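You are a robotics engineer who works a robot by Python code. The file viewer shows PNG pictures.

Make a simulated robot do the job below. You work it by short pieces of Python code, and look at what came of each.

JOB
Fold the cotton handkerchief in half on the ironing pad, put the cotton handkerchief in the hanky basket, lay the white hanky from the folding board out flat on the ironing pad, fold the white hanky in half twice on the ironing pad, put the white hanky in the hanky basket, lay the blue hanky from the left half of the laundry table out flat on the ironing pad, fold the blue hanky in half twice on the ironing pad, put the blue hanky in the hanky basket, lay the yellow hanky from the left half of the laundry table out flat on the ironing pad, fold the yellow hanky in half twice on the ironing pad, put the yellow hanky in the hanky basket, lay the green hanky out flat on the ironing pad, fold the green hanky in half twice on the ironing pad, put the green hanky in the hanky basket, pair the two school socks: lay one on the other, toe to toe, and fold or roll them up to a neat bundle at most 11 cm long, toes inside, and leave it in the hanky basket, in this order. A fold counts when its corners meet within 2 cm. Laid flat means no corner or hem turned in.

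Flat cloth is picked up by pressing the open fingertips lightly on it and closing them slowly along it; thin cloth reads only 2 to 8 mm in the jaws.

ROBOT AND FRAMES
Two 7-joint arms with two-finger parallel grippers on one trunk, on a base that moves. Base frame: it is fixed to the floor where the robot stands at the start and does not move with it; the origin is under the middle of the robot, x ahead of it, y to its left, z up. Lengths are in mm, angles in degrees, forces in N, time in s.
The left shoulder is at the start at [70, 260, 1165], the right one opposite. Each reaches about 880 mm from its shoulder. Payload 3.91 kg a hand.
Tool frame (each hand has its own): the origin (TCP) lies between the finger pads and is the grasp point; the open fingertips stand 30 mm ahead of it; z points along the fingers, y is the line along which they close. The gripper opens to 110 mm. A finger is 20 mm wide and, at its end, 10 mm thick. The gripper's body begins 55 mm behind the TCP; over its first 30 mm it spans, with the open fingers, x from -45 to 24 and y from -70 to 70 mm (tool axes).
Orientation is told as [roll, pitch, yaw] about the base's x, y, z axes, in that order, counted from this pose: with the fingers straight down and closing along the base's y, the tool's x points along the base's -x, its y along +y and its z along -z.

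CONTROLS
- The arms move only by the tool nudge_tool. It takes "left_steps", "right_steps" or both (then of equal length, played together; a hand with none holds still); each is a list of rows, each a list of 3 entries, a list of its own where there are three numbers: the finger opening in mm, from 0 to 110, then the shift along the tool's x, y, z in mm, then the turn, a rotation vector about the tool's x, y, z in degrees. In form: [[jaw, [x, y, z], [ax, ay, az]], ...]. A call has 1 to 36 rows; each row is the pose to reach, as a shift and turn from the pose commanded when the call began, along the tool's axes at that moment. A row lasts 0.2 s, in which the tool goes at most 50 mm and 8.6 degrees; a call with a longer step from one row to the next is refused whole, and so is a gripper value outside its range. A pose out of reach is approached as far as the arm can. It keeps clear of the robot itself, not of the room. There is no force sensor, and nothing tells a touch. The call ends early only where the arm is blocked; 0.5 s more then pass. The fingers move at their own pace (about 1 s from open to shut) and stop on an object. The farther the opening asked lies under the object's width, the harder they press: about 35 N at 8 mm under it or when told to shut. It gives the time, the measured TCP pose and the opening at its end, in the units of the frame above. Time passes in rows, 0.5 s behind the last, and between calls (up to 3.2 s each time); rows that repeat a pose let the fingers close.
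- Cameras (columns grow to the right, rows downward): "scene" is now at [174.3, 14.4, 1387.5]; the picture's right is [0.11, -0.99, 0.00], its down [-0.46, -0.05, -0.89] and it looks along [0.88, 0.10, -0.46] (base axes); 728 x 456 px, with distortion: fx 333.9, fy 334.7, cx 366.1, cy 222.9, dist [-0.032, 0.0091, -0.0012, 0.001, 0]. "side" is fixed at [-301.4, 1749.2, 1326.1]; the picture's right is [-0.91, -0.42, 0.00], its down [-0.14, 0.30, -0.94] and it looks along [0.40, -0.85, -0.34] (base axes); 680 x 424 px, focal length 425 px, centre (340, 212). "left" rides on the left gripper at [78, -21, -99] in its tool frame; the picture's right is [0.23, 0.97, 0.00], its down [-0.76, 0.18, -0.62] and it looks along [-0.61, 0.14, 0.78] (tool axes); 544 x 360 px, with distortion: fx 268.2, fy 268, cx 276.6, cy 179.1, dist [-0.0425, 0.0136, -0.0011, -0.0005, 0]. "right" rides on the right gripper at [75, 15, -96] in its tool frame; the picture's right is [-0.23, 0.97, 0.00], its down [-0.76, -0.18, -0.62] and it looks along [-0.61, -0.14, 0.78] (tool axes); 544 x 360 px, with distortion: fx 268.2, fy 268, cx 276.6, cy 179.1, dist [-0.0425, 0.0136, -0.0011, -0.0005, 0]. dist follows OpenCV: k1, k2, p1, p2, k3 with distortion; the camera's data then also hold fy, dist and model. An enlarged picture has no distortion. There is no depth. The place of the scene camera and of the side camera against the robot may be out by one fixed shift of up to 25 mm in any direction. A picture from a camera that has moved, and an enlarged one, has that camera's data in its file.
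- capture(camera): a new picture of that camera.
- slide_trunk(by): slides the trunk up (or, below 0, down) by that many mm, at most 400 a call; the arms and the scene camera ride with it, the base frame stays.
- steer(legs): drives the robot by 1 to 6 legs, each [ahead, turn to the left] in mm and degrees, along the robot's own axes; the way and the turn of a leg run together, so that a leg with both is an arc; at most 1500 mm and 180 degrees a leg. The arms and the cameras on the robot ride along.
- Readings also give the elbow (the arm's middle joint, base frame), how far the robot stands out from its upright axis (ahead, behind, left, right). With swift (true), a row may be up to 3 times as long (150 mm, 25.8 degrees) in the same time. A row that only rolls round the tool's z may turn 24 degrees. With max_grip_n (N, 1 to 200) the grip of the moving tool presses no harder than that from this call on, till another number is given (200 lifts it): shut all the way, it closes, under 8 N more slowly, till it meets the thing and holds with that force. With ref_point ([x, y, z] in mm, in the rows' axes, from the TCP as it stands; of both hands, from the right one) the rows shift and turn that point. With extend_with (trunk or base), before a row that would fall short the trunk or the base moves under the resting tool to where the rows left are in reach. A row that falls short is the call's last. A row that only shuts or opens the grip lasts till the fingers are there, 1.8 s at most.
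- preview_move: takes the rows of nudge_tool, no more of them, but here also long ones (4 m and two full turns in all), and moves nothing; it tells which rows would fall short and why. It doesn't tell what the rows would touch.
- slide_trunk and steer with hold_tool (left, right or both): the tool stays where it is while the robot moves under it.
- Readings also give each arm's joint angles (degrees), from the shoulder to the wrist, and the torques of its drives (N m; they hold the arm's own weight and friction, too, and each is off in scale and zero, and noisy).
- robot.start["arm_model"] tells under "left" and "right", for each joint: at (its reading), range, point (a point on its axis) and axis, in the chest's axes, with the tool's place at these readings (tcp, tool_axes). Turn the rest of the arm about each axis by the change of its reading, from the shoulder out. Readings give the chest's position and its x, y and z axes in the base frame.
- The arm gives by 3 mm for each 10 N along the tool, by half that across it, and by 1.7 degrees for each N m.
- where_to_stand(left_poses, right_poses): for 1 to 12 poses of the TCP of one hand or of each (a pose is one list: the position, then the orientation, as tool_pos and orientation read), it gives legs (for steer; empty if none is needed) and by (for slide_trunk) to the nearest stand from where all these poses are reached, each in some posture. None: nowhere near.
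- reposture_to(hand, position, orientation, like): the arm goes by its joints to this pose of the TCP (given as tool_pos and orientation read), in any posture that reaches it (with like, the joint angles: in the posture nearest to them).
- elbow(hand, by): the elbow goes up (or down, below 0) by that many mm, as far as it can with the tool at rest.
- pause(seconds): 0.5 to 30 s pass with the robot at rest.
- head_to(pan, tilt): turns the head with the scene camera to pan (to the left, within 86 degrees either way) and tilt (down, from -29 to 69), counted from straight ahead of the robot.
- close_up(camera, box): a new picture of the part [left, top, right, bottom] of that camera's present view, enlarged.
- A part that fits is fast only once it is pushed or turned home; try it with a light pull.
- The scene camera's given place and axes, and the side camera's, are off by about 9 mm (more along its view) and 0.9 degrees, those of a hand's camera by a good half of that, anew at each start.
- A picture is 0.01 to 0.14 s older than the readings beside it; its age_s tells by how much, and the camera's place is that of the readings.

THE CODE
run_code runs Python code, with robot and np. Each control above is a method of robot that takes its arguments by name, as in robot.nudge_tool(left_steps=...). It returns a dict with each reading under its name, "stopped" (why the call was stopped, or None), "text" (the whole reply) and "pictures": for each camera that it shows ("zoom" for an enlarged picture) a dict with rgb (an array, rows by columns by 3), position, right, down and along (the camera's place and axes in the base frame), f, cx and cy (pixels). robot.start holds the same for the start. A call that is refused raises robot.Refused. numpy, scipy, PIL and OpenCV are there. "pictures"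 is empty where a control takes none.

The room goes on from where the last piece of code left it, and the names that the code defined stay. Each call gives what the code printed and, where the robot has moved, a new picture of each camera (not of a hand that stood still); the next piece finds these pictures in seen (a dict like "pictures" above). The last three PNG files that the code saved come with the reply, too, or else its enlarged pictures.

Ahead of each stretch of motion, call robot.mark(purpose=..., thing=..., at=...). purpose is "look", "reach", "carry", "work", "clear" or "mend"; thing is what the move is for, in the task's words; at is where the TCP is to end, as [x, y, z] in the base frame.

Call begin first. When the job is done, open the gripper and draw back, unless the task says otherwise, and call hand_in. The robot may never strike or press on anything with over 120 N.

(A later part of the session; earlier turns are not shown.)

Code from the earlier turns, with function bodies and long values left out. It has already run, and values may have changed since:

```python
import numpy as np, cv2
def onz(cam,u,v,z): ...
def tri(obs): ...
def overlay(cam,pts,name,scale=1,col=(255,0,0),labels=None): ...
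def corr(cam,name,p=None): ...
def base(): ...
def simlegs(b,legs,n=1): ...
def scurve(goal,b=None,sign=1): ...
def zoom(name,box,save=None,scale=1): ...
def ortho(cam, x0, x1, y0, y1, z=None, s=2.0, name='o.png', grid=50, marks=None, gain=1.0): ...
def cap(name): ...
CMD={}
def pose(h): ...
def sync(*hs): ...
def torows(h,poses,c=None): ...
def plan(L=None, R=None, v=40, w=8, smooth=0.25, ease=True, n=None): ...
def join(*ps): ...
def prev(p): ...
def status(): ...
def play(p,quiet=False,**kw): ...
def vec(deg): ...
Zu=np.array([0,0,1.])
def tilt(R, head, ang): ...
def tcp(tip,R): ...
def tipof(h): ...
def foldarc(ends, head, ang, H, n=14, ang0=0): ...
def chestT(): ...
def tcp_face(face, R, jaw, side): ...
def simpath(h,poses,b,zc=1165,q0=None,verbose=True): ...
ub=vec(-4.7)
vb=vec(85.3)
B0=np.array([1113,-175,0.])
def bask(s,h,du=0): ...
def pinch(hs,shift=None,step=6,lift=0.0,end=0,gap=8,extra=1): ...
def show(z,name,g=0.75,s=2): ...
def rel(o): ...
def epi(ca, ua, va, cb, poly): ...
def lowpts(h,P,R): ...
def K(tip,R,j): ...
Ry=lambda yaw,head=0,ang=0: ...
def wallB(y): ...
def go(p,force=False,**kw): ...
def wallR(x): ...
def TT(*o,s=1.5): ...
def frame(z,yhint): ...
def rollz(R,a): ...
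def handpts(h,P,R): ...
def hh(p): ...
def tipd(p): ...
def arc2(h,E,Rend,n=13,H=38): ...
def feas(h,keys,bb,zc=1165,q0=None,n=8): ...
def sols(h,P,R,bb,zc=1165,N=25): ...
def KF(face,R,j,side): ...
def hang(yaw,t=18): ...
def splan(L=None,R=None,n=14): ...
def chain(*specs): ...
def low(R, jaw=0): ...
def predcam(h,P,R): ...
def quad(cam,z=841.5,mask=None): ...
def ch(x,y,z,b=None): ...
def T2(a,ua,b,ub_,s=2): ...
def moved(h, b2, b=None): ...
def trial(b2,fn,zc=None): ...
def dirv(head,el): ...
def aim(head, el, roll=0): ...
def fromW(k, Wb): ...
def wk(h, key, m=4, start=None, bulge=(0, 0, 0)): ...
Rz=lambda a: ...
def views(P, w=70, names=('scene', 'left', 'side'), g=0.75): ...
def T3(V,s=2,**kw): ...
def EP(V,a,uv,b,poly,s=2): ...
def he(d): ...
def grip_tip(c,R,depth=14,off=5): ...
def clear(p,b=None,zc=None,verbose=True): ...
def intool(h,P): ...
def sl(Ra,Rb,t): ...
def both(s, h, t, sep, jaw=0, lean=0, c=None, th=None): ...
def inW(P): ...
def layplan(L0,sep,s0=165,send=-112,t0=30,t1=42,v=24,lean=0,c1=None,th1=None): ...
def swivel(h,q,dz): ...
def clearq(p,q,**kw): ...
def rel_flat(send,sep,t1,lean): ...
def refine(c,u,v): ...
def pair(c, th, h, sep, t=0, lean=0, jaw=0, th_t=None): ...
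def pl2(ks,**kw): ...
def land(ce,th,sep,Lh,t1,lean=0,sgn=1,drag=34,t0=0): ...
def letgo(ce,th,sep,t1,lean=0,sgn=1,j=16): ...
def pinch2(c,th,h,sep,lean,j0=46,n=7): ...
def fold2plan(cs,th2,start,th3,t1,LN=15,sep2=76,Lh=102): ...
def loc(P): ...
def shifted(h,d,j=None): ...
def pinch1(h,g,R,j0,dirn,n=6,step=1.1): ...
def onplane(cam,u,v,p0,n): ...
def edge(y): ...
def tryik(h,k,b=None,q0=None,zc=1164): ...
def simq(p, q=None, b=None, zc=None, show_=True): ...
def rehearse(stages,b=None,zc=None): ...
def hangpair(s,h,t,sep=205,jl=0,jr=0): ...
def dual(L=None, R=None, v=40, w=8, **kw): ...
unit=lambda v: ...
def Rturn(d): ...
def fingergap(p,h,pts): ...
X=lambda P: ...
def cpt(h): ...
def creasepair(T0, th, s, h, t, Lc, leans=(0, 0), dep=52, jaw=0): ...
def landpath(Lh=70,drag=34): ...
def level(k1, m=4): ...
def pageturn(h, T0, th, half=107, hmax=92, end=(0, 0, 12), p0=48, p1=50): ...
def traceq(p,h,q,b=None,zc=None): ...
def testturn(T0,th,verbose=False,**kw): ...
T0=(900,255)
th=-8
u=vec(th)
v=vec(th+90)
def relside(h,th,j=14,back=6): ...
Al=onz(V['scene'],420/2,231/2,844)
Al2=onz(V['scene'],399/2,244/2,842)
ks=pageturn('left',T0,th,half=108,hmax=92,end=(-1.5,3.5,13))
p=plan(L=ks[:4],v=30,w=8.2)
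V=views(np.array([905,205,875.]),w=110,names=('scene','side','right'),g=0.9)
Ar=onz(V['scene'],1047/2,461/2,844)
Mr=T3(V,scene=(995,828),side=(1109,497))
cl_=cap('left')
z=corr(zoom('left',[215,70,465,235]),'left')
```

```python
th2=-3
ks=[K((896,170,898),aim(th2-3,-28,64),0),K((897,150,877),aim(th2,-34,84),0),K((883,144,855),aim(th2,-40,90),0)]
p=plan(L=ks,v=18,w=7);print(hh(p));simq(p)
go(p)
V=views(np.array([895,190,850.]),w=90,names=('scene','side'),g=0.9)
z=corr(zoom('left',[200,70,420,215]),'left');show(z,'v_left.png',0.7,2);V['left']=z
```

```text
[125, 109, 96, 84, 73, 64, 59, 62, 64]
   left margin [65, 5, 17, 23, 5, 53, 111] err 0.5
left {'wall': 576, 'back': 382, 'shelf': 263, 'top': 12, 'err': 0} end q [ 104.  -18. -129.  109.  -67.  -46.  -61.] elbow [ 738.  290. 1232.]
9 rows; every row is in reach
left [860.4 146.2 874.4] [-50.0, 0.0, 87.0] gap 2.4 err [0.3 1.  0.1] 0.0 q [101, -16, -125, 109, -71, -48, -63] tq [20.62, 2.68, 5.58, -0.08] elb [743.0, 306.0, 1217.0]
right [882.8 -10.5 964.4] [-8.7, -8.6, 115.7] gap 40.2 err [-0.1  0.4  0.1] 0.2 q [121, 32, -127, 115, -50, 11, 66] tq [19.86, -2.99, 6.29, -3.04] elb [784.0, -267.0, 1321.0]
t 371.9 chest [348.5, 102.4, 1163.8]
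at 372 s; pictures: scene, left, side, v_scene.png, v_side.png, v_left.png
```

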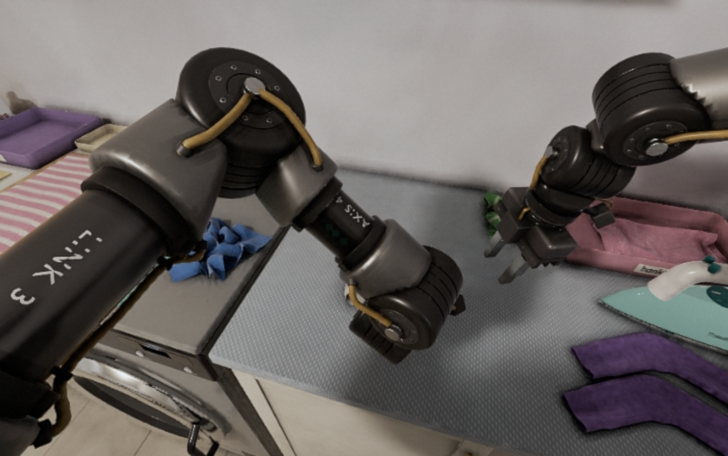

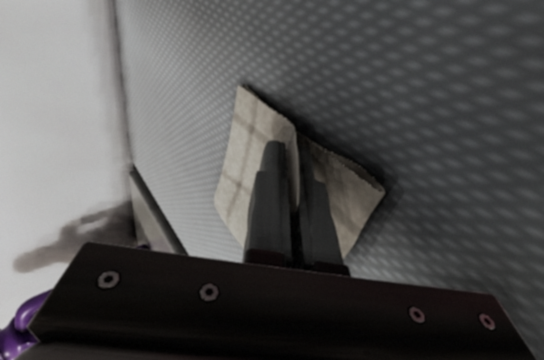

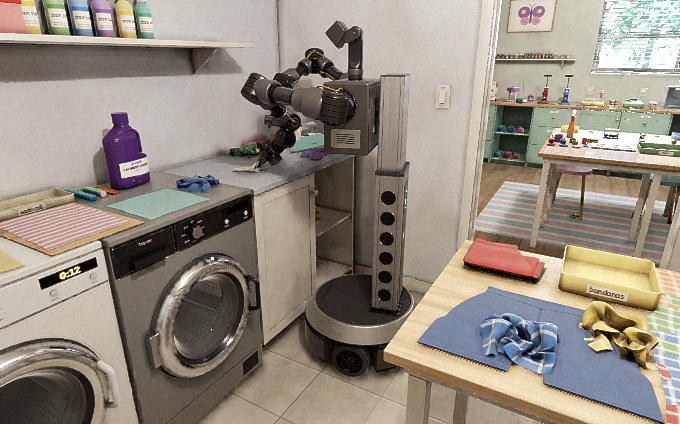

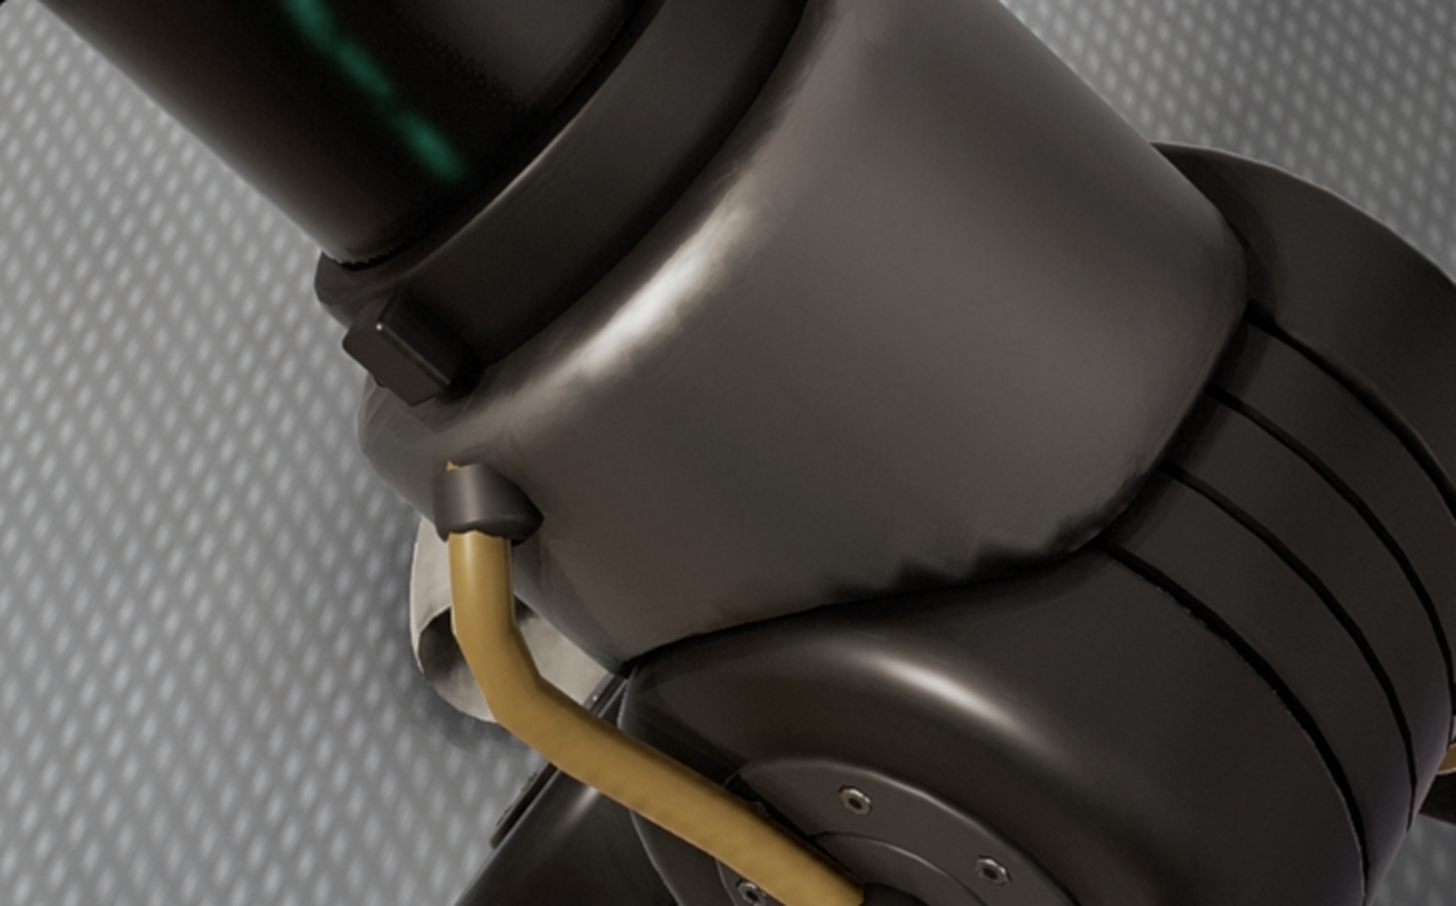

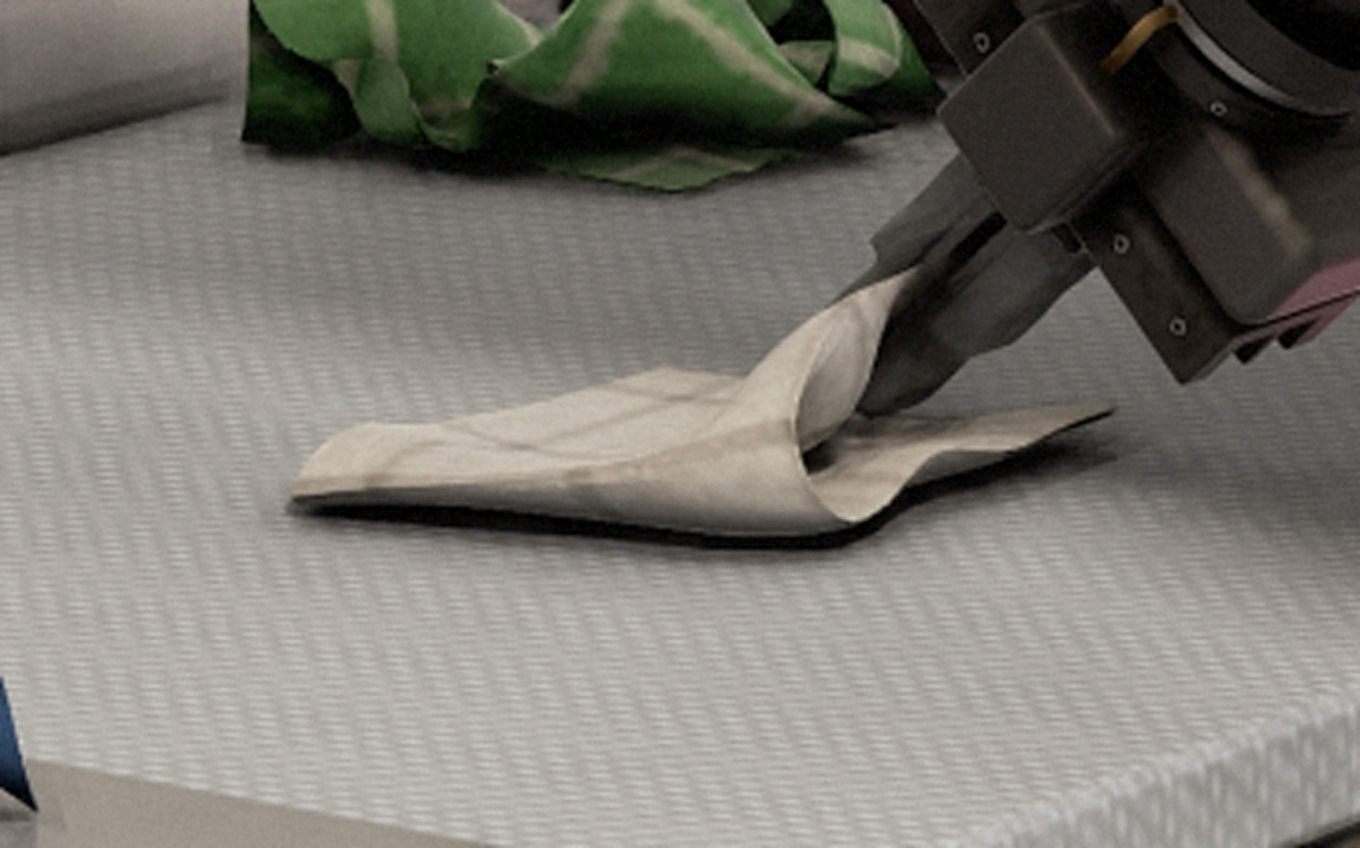

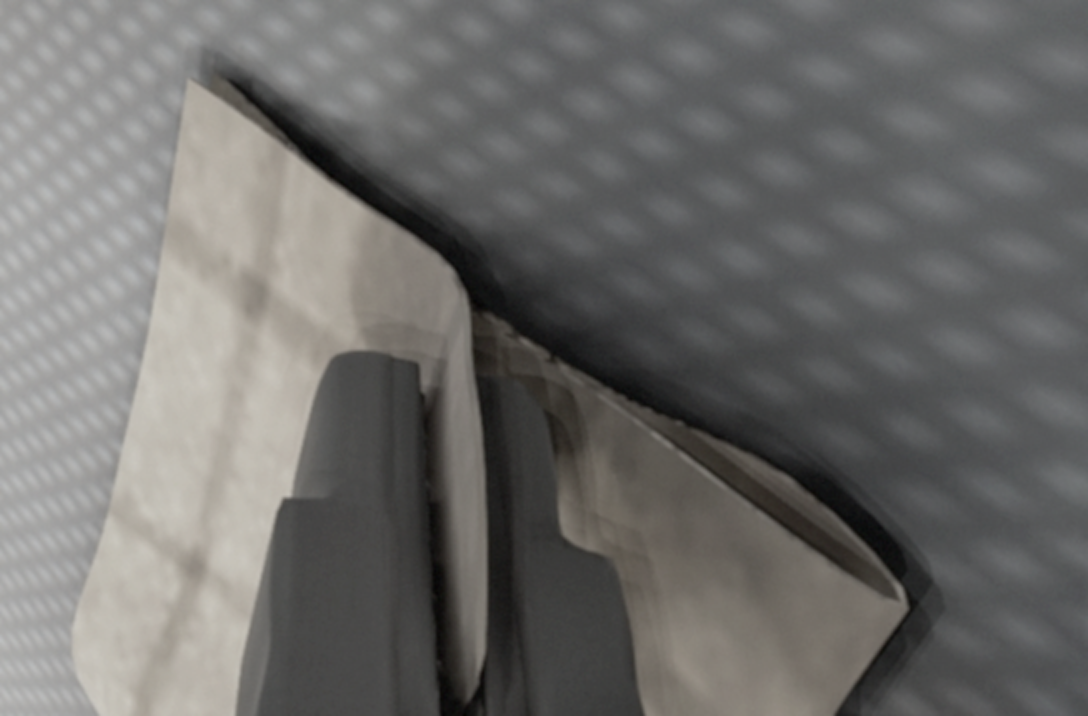

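```python
At=T3(V,left=(189,80),side=(665,367));Mr=T3(V,left=(907,603),side=(1113,409));print(At,Mr,he(At[0]-Mr[0]))
for uv in[(215,80),(245,100),(280,135),(480,312),(560,362),(650,408),(740,450),(800,485)]: print(uv,onz(V['left'],uv[0]/2,uv[1]/2,841.5).round(1))
for uv in[(300,155),(380,212),(450,265)]: print('top',uv,onz(V['left'],uv[0]/2,uv[1]/2,846).round(1))
print('E',onz(V['side'],292/2,503/2,845).round(1))
z=corr(zoom('left',[225,72,305,125]),'left');show(z,'v_left2.png',0.55,2)
z=corr(zoom('right',[170,120,330,226]),'right');show(z,'v_right.png',0.7,2);V['right']=z
```

```text
(array([949. , 128.2, 844.6]), [1.2, 1.2]) (array([830.6, 130.8, 848.3]), [1.3, 1.3]) (-1, -2, 118)
(215, 80) [945.4 127.  841.5]
(245, 100) [938.3 127.1 841.5]
(280, 135) [930.1 128.7 841.5]
(480, 312) [889.6 133.8 841.5]
(560, 362) [876.7 133.4 841.5]
(650, 408) [863.9 131.9 841.5]
(740, 450) [852.7 130.2 841.5]
(800, 485) [845.5 129.8 841.5]
top (300, 155) [920.3 127.  846. ]
top (380, 212) [904.6 127.5 846. ]
top (450, 265) [891.9 128.3 846. ]
E [948.3 256.6 845. ]
at 372 s; pictures: v_left2.png, v_right.png
```

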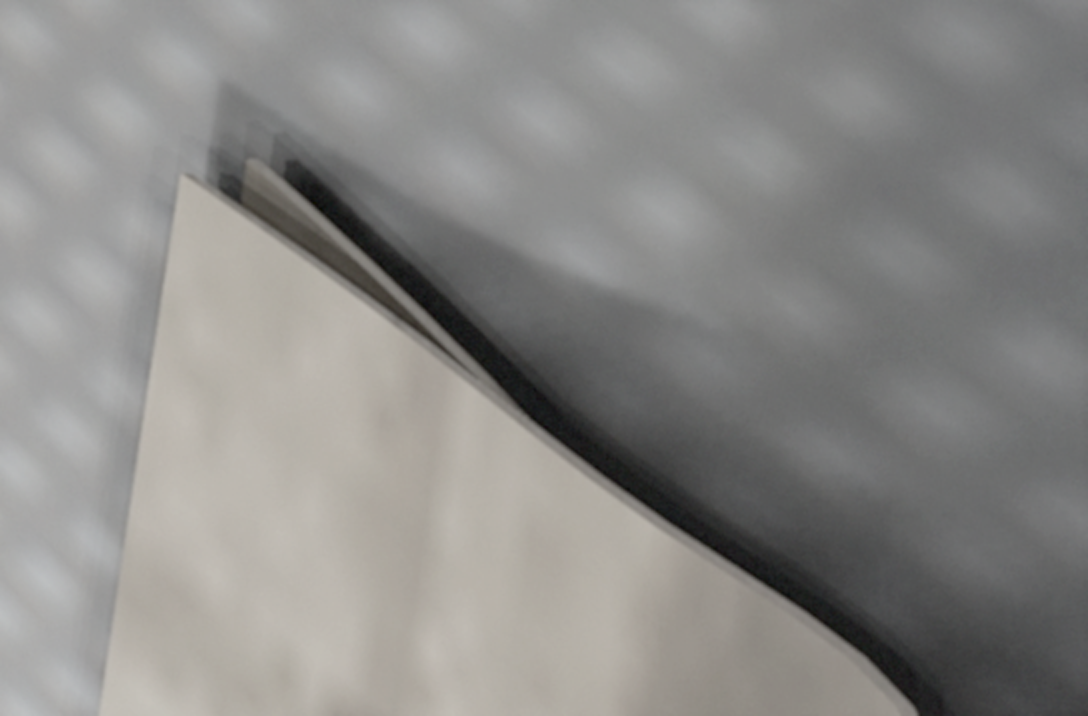

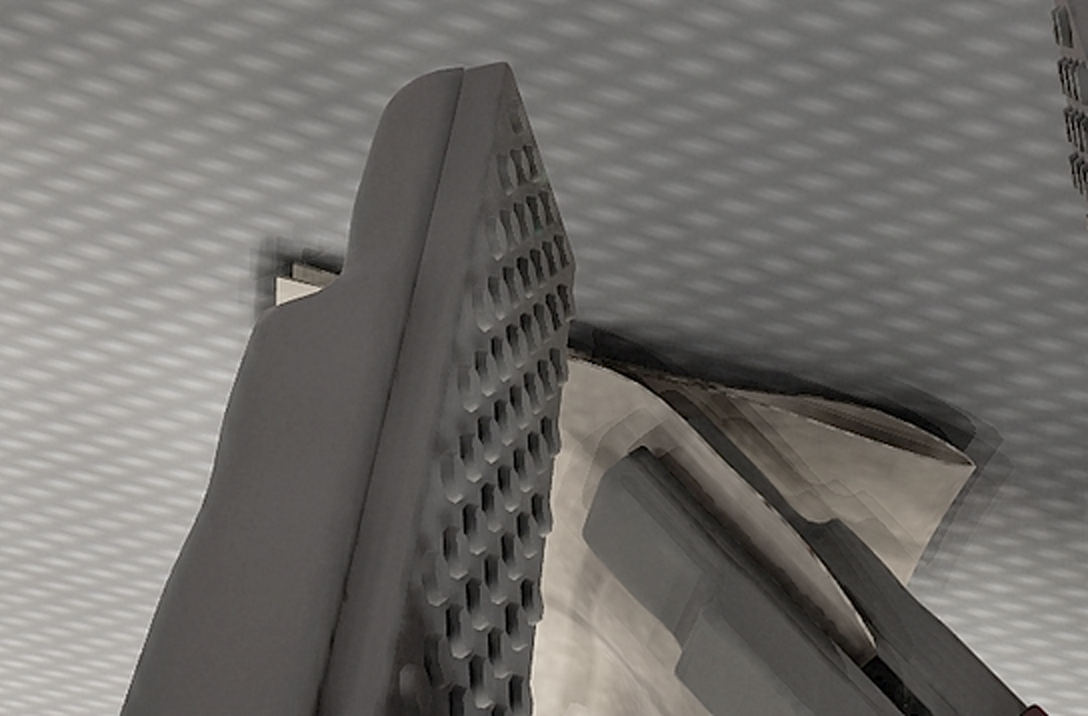

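```python
def slideout(h,out,j=14,dist=36):
    # open with the lower finger still, then slide out sideways along 'out'
    P,R=CMD[h];n=R[:,1]*np.sign(R[2,1]);P1=P+n*(j/2-1)+Zu*1.0
    return {h:[(P1,R,j),(P1+out*dist*0.25,R,j),(P1+out*dist*0.6,R,j),(P1+out*dist+Zu*2,R,j)]}
Rp=Ry(-170,-50,20)
R0_=CMD['left'][1]
p=chain(lambda:slideout('left',vec(th2-90)),lambda:plan(L=[K((868,118,915),sl(R0_,Rp,0.15),20),K((850,230,960),sl(R0_,Rp,0.55),30),K((820,380,1000),Rp,30)],v=42))
print(hh(p));simq(p)
robot.mark(purpose='clear',thing='white hanky',at=p['left'][-1][0].tolist())
go(p)
V=views(np.array([890,190,850.]),w=90,names=('scene','side'),g=0.9)
z=corr(zoom('right',[170,120,330,226]),'right');show(z,'v_right.png',0.7,2);V['right']=z
```

```text
[59, 53, 44, 34, 22, 10, 18, 37, 58, 79, 104, 133, 166, 195, 215, 237, 260, 286, 306, 315]
   left margin [60, 3, 23, 25, 5, 68, 108] err 0.4
left {'wall': 540, 'back': 362, 'shelf': 260, 'top': 18, 'err': 0} end q [109.  42. -94. 117. -72.  11. -11.] elbow [ 614.  648. 1261.]
20 rows; every row is in reach
left [ 813.2  388.9 1027.7] [17.8, 9.8, -168.6] gap 30.4 err [-0.2  1.  -0.5] 0.3 q [117, 42, -106, 117, -62, 13, -11] tq [21.24, -3.14, 8.6, -1.3] elb [603.0, 644.0, 1294.0]
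right [882.6 -10.5 964.4] [-8.7, -8.6, 115.7] gap 40.2 err [-0.3  0.4  0.1] 0.2 q [121, 32, -127, 115, -50, 11, 66] tq [20.15, -3.29, 6.11, -2.69] elb [784.0, -267.0, 1321.0]
t 376.3 chest [348.3, 102.4, 1164.8]
at 376 s; pictures: scene, left, side, v_scene.png, v_side.png, v_right.png
```

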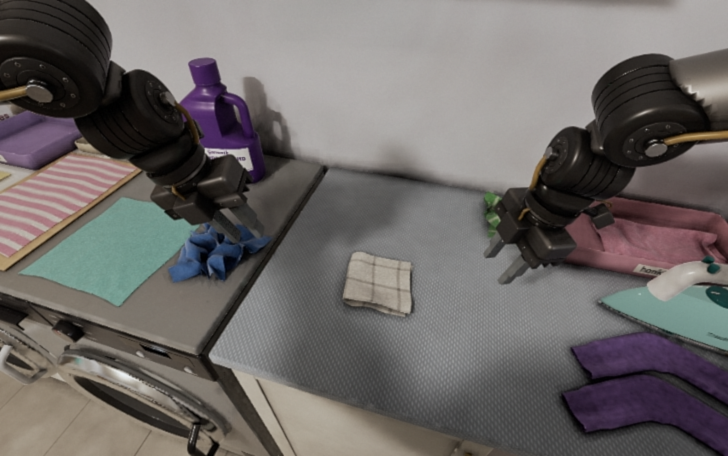

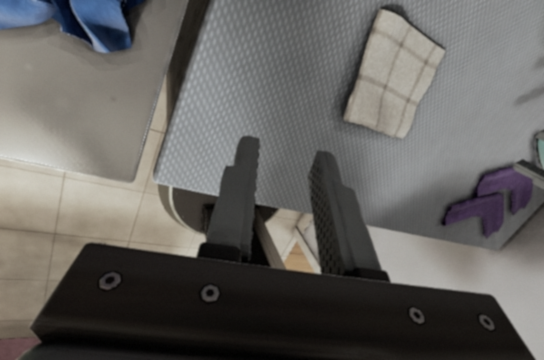

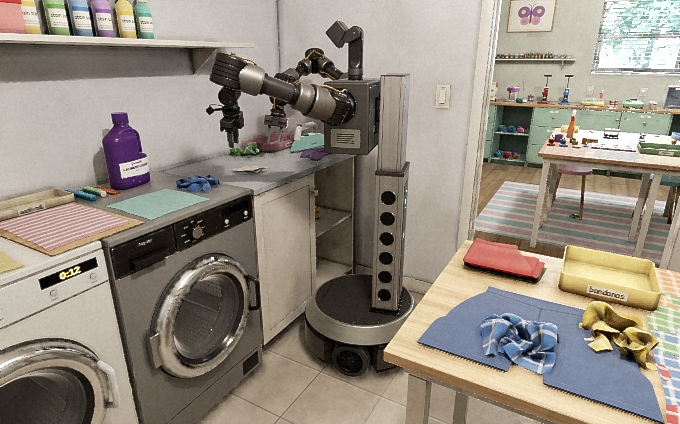

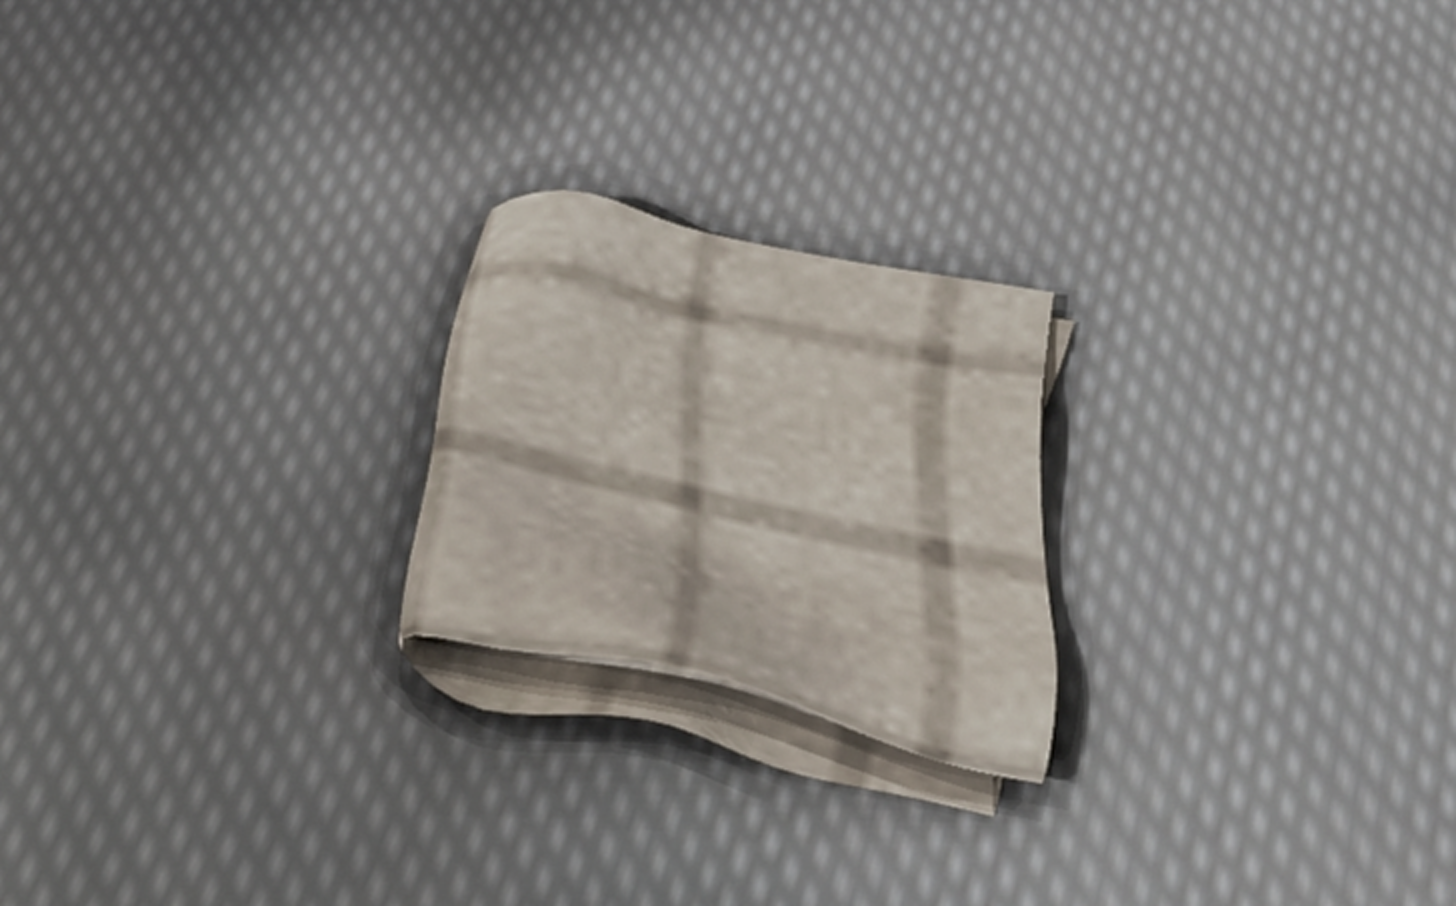

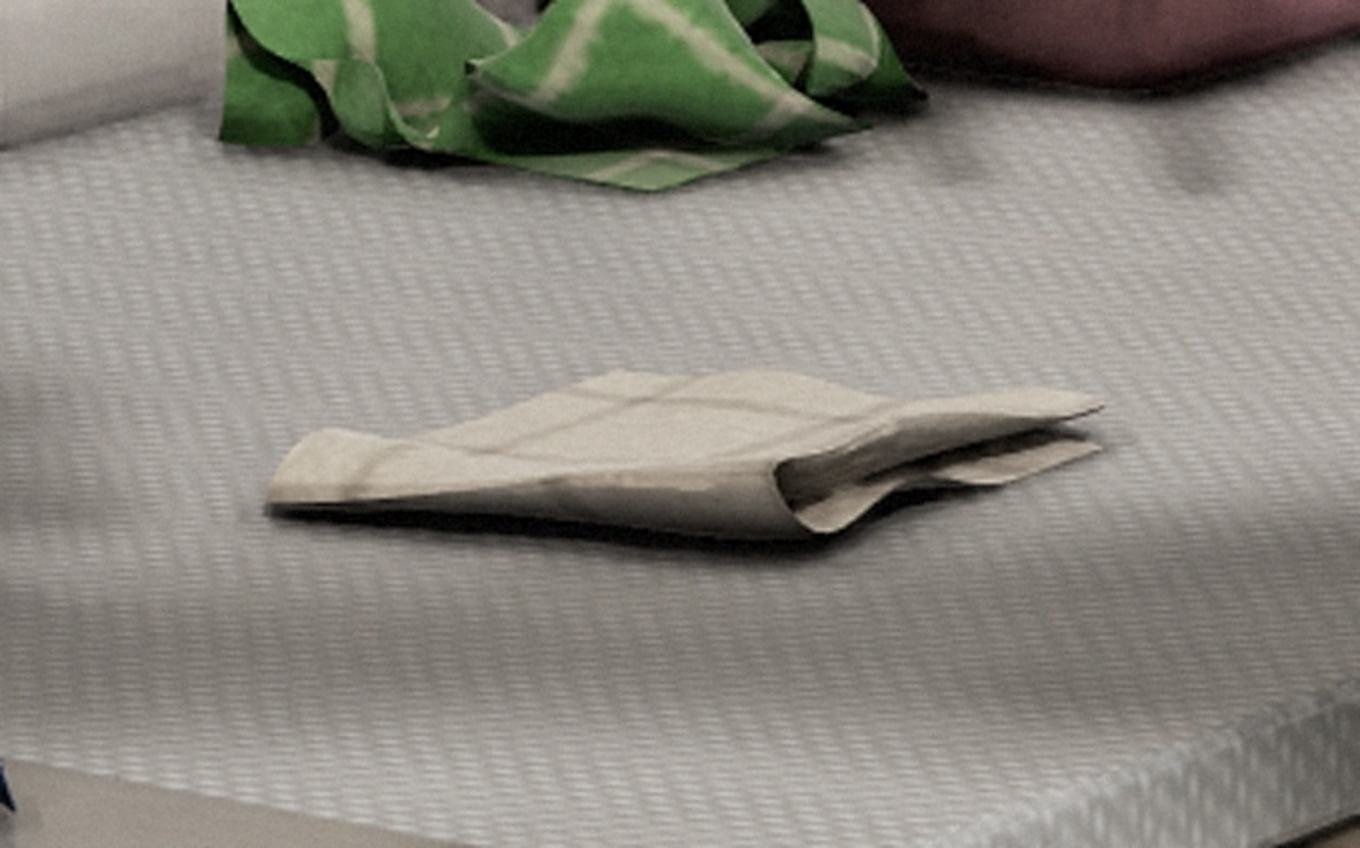

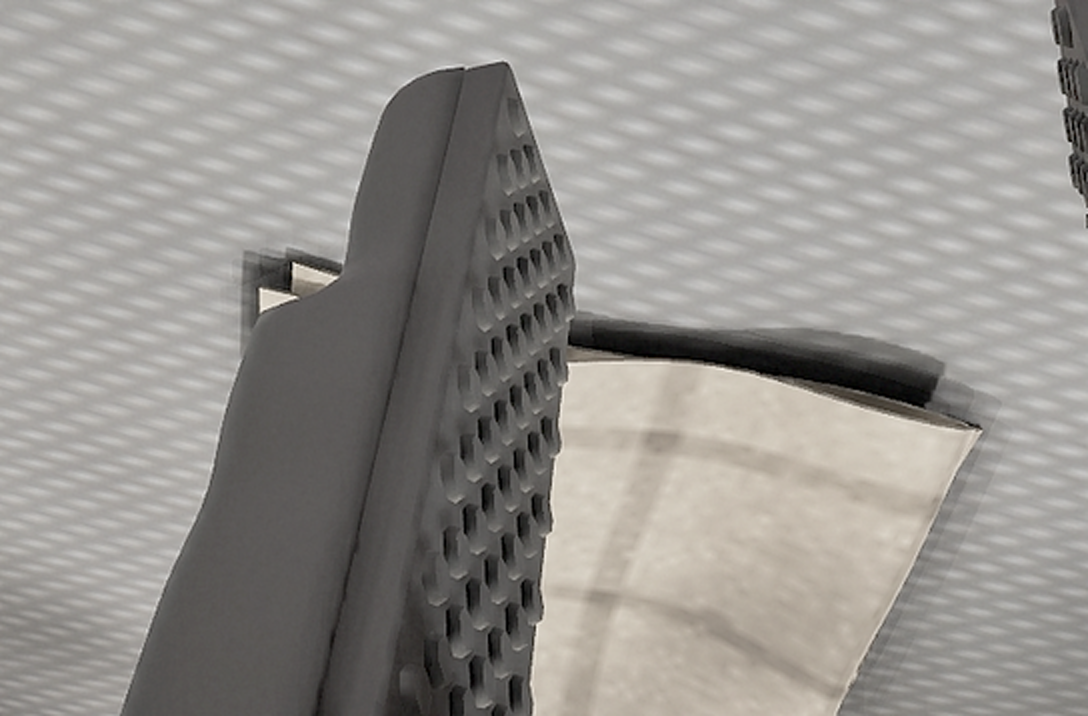

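```python
print('top corner',T3(V,scene=(1054,293),right=(260,290)),'2nd',T3(V,scene=(1075,321),right=(293,263)))
print('M low',T3(V,scene=(994,815),side=(1102,450)),'N top',T3(V,scene=(1043,783),side=(1102,405),right=(980,430)))
print('E',T3(V,scene=(493,210),side=(268,500)),'C',T3(V,scene=(403,636),side=(776,470)))
print('C low',T3(V,scene=(470,706),side=(822,532)),'mid crease',T3(V,scene=(440,436),side=(560,483)))
z=corr(zoom('scene',[395,250,425,280]),'scene');show(z,'v_a.png',0.6,2)
z=corr(zoom('left',[400,20,470,75]),'left');show(z,'v_b.png',0.6,2)
z=corr(zoom('right',[195,145,255,185]),'right');show(z,'v_c.png',0.6,2)
```

```text
top corner (array([950.9, 131.2, 844.8]), [0.2, 0.2]) 2nd (array([946.3, 126.2, 842. ]), [0.1, 0.1])
M low (array([828.2, 131.4, 839.9]), [1.0, 1.0]) N top (array([831.4, 123.9, 847.8]), [1.2, 2.0, 0.9])
E (array([952.3, 251.6, 843.7]), [0.5, 0.5]) C (array([831.1, 241.7, 860.5]), [0.7, 0.7])
C low (array([829.6, 229.2, 844.7]), [1.1, 1.1]) mid crease (array([881.9, 246.5, 853.9]), [0.1, 0.1])
at 376 s; pictures: v_a.png, v_b.png, v_c.png
```

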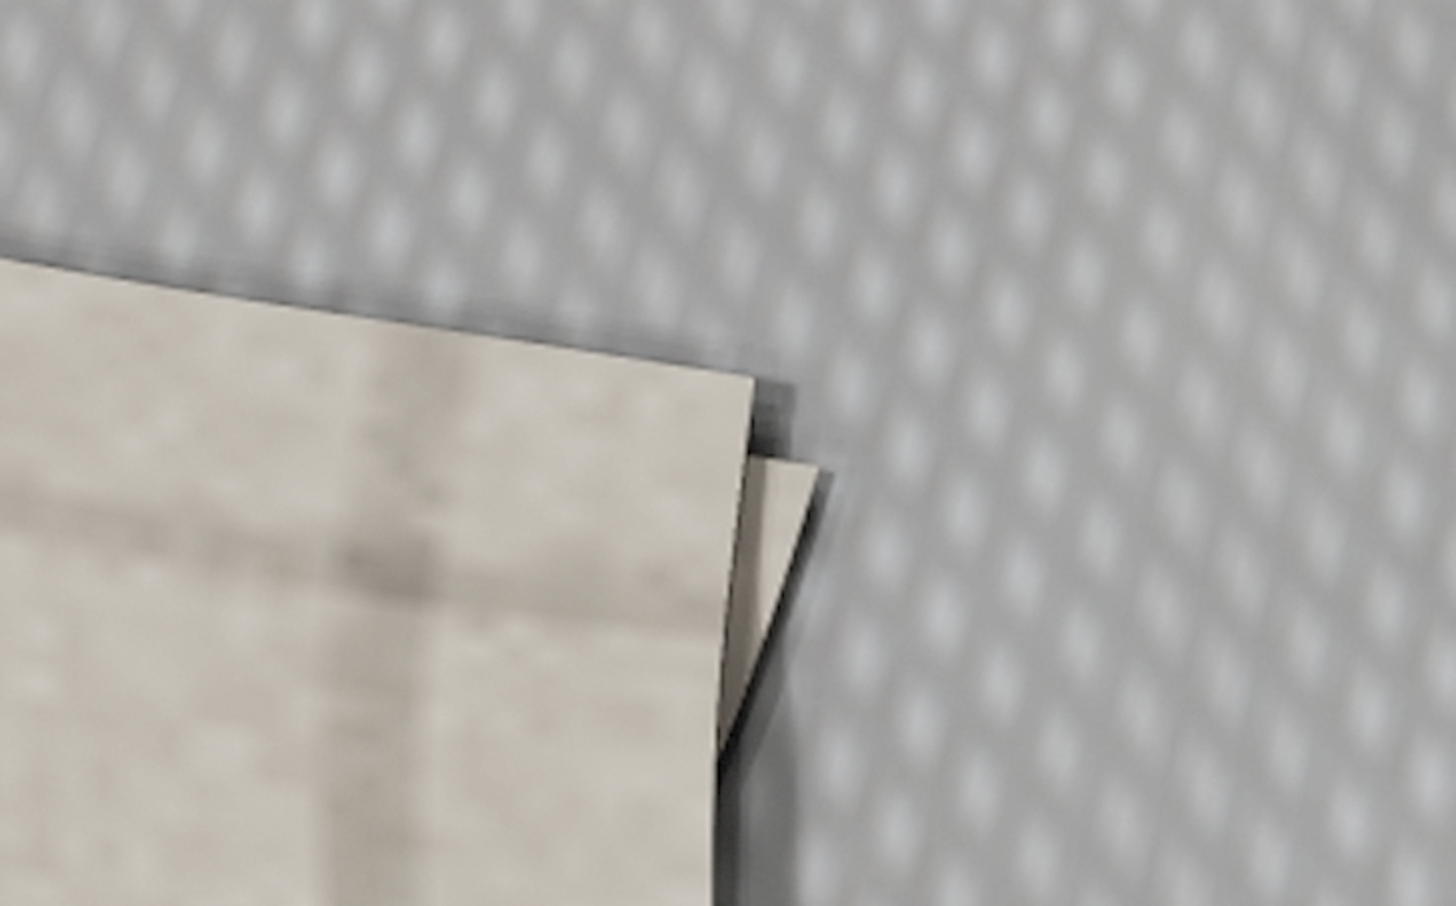

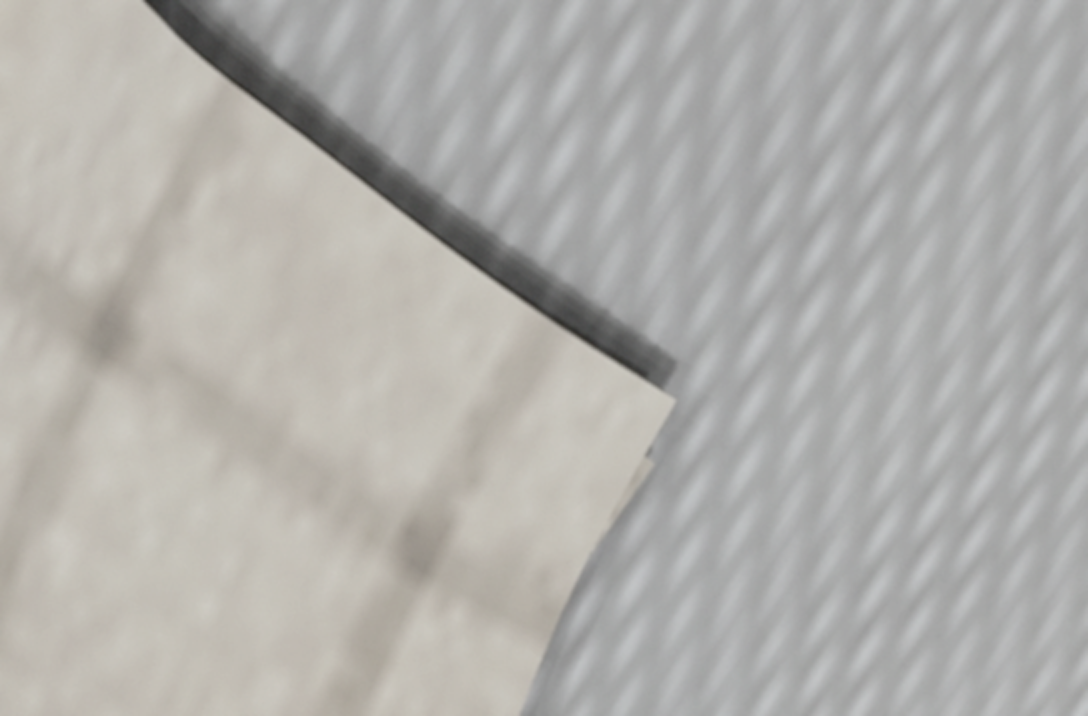

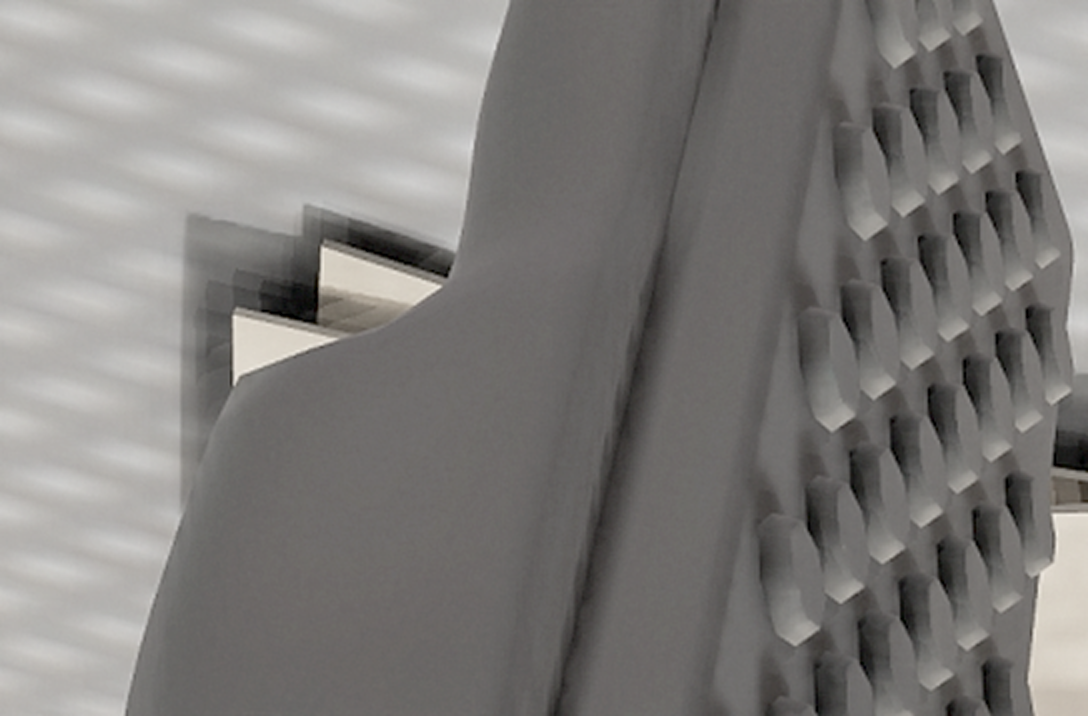

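```python
V=views(np.array([835,185,850.]),w=50,names=('scene','side','left'),g=0.75)
```

```text
at 376 s; pictures: v_scene.png, v_side.png, v_left.png
```

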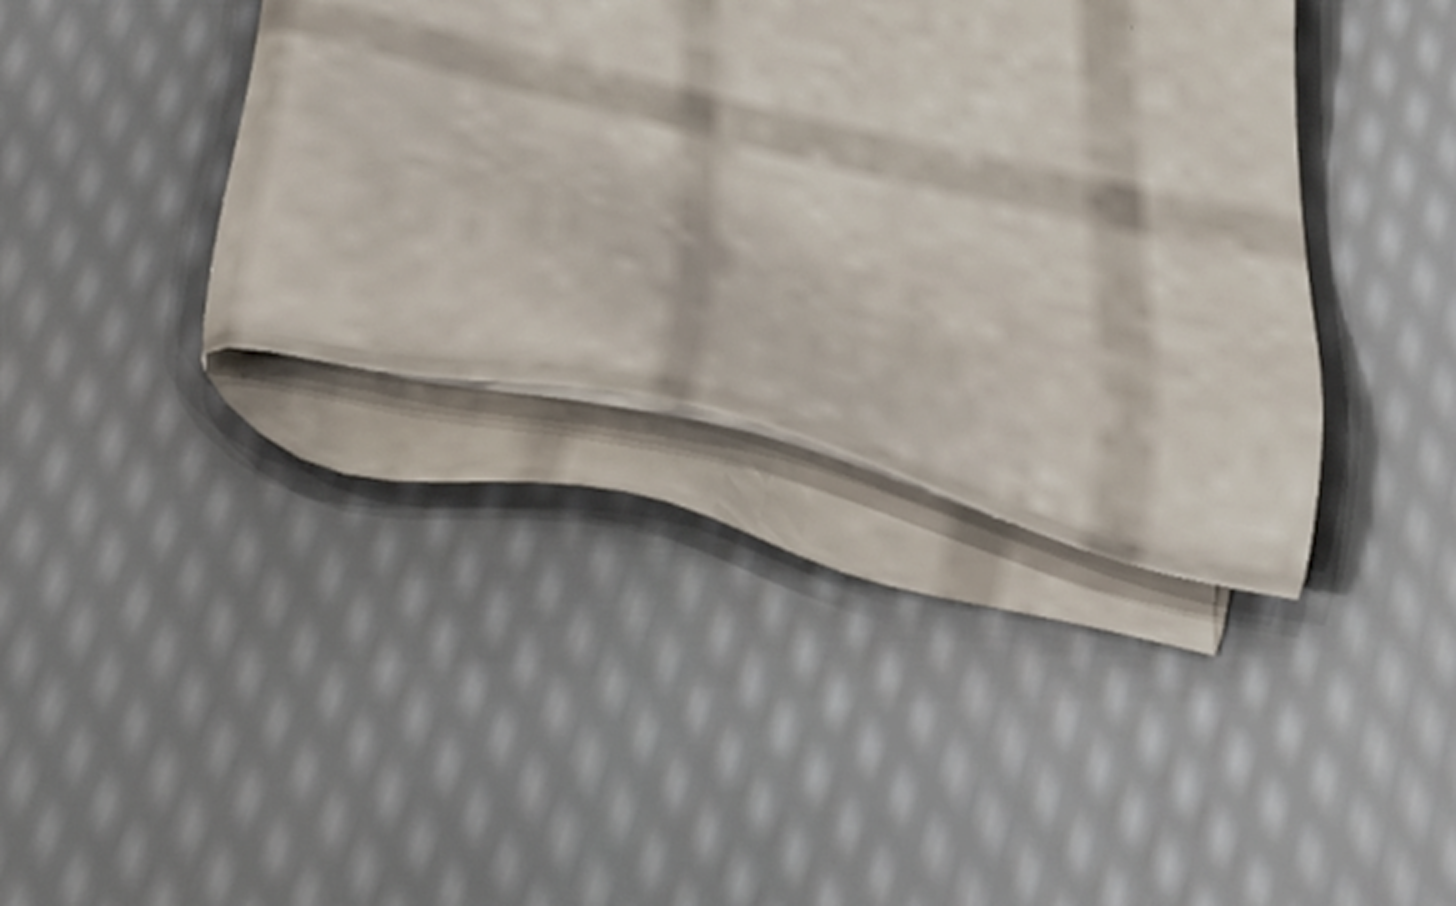

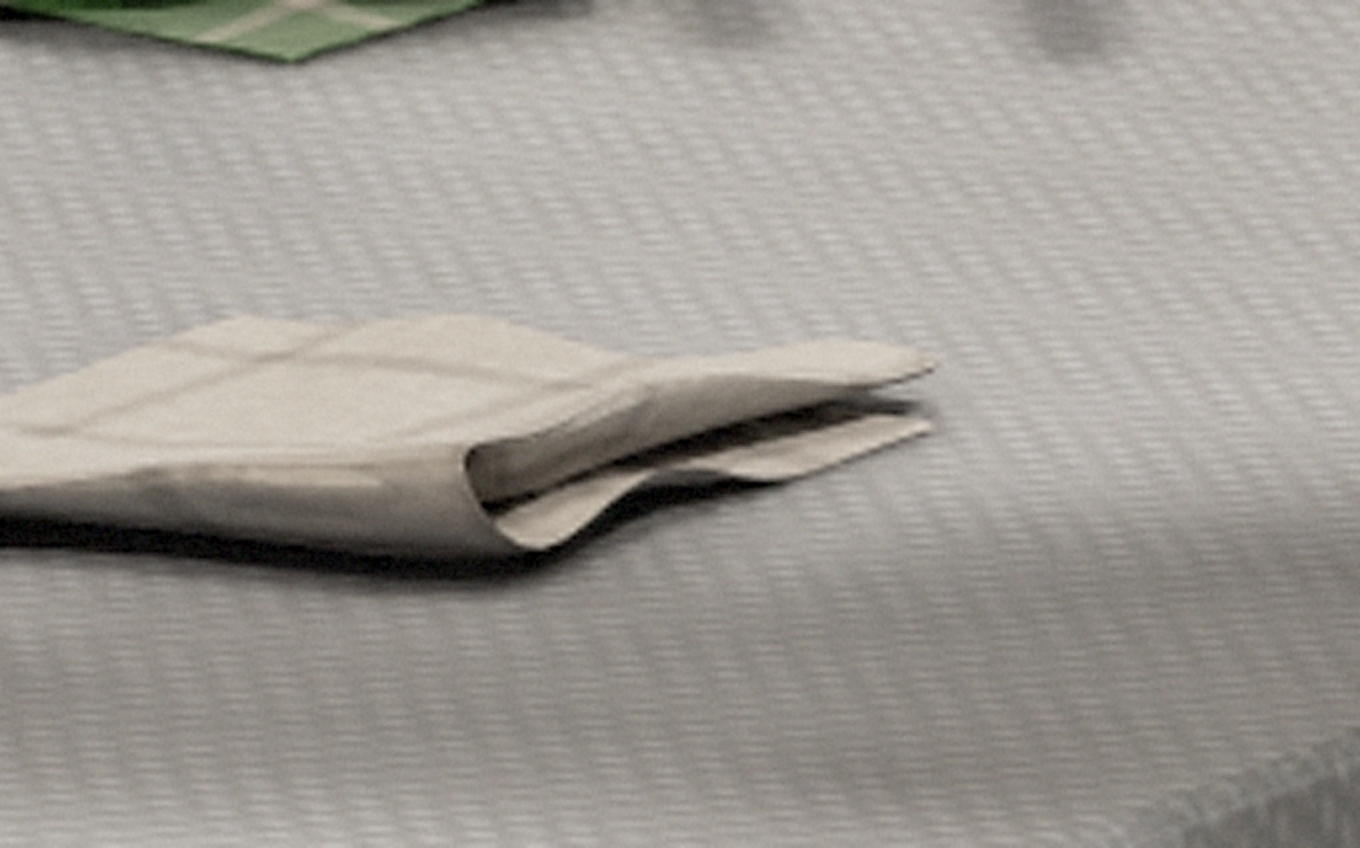

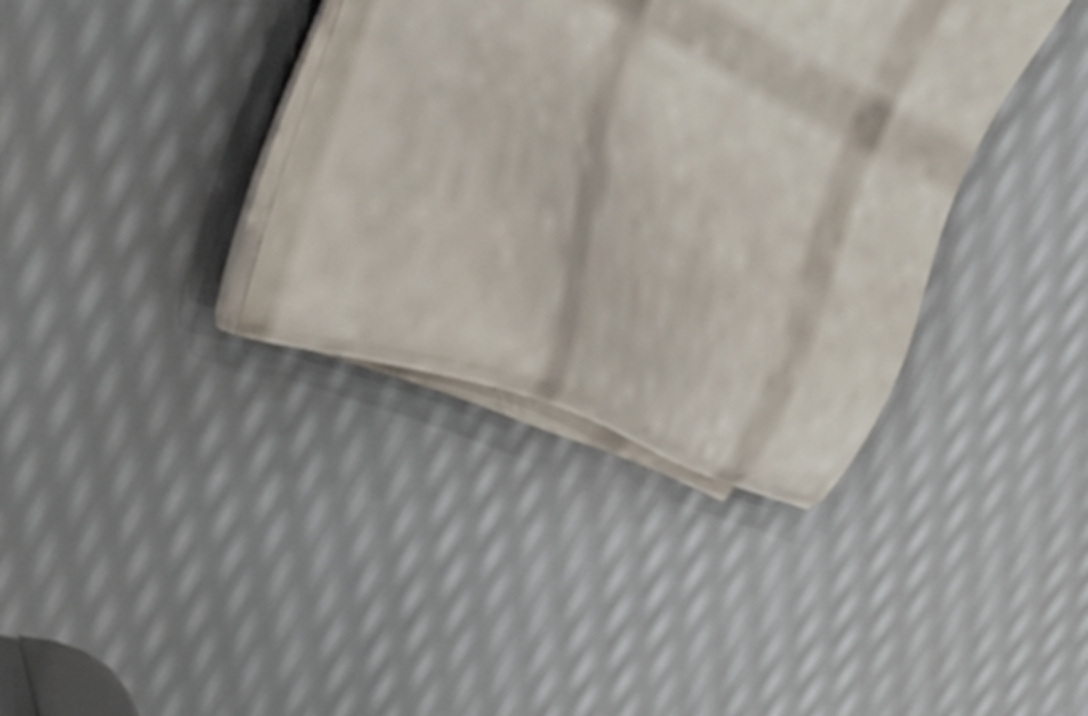

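```python
lowS=[(463,470),(480,500),(500,530),(530,549),(555,545),(590,520),(620,495),(650,476),(690,469),(730,474),(760,481),(790,480),(830,465),(880,446),(930,427)]
for uv in[(215,385),(250,425),(300,458),(350,476),(420,483),(500,483),(580,485),(640,495),(700,514),(760,539),(820,564),(900,589),(1000,610),(1100,631),(1216,655)]: print(uv,EP(V,'scene',uv,'side',lowS))
topS=[(463,470),(475,447),(520,437),(570,418),(620,395),(660,382),(720,376),(780,380),(840,386),(880,385),(937,366)]
for uv in[(230,349),(320,362),(420,378),(520,392),(620,406),(720,422),(820,452),(920,488),(1020,522),(1120,560),(1220,586),(1298,598)]: print('top',uv,EP(V,'scene',uv,'side',topS))
```

```text
(215, 385) (array([830.1, 240.7, 854.4]), np.float64(0.5))
(250, 425) (array([829.5, 236.9, 849. ]), np.float64(0.4))
(300, 458) (array([828.6, 231.2, 845.6]), np.float64(0.5))
(350, 476) (array([826.9, 225.2, 846.4]), np.float64(0.3))
(420, 483) (array([825.6, 217.2, 849.2]), np.float64(0.0))
(500, 483) (array([826.7, 208.7, 850. ]), np.float64(0.1))
(580, 485) (array([828.5, 200.3, 849.5]), np.float64(0.3))
(640, 495) (array([829.1, 193.8, 848.6]), np.float64(0.5))
(700, 514) (array([829.1, 187.3, 846.8]), np.float64(0.5))
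(760, 539) (array([828.9, 180.6, 844.3]), np.float64(0.4))
(820, 564) (array([828.4, 173.9, 842.3]), np.float64(0.2))
(900, 589) (array([827.4, 165.1, 841.8]), np.float64(0.2))
(1000, 610) (array([826.6, 154.2, 842.2]), np.float64(0.3))
(1100, 631) (array([826. , 143.4, 842.3]), np.float64(0.1))
(1216, 655) (array([827.2, 130.9, 839.6]), np.float64(9.3))
top (230, 349) (array([829.2, 238.6, 862.7]), np.float64(0.5))
top (320, 362) (array([830.2, 229. , 861.6]), np.float64(0.0))
top (420, 378) (array([830.2, 218.1, 861.7]), np.float64(0.2))
top (520, 392) (array([830. , 207.2, 862.4]), np.float64(0.4))
top (620, 406) (array([830.8, 196.5, 861.7]), np.float64(0.1))
top (720, 422) (array([832.2, 186. , 859.8]), np.float64(0.2))
top (820, 452) (array([832. , 175.1, 857.6]), np.float64(0.1))
top (920, 488) (array([831.5, 164.2, 854.8]), np.float64(0.3))
top (1020, 522) (array([831.6, 153.3, 851.5]), np.float64(0.5))
top (1120, 560) (array([830.4, 142.3, 849.4]), np.float64(0.1))
top (1220, 586) (array([829. , 131.5, 849.8]), np.float64(0.5))
top (1298, 598) (array([831.2, 123.2, 846.7]), np.float64(8.1))
at 376 s; pictures: none, as the robot has not moved
```

```python
print(B0,ub,vb)
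z=corr(zoom('scene',[540,170,728,290]),'scene')
pts=[bask(s,2,du) for s in(0,85,205,325) for du in(-62,0,62)]
overlay(z,np.array(pts),'v_a.png',2,labels=[f'{s},{du}' for s in(0,85,205,325) for du in(-62,0,62)])
print(np.round(pts))
```

```text
[1113. -175.    0.] [ 0.99663739 -0.08193851  0.        ] [0.08193851 0.99663739 0.        ]
[[1051. -170.  845.]
 [1113. -175.  845.]
 [1175. -180.  845.]
 [1044. -255.  845.]
 [1106. -260.  845.]
 [1168. -265.  845.]
 [1034. -374.  845.]
 [1096. -379.  845.]
 [1158. -384.  845.]
 [1025. -494.  845.]
 [1086. -499.  845.]
 [1148. -504.  845.]]
at 376 s; pictures: v_a.png
```

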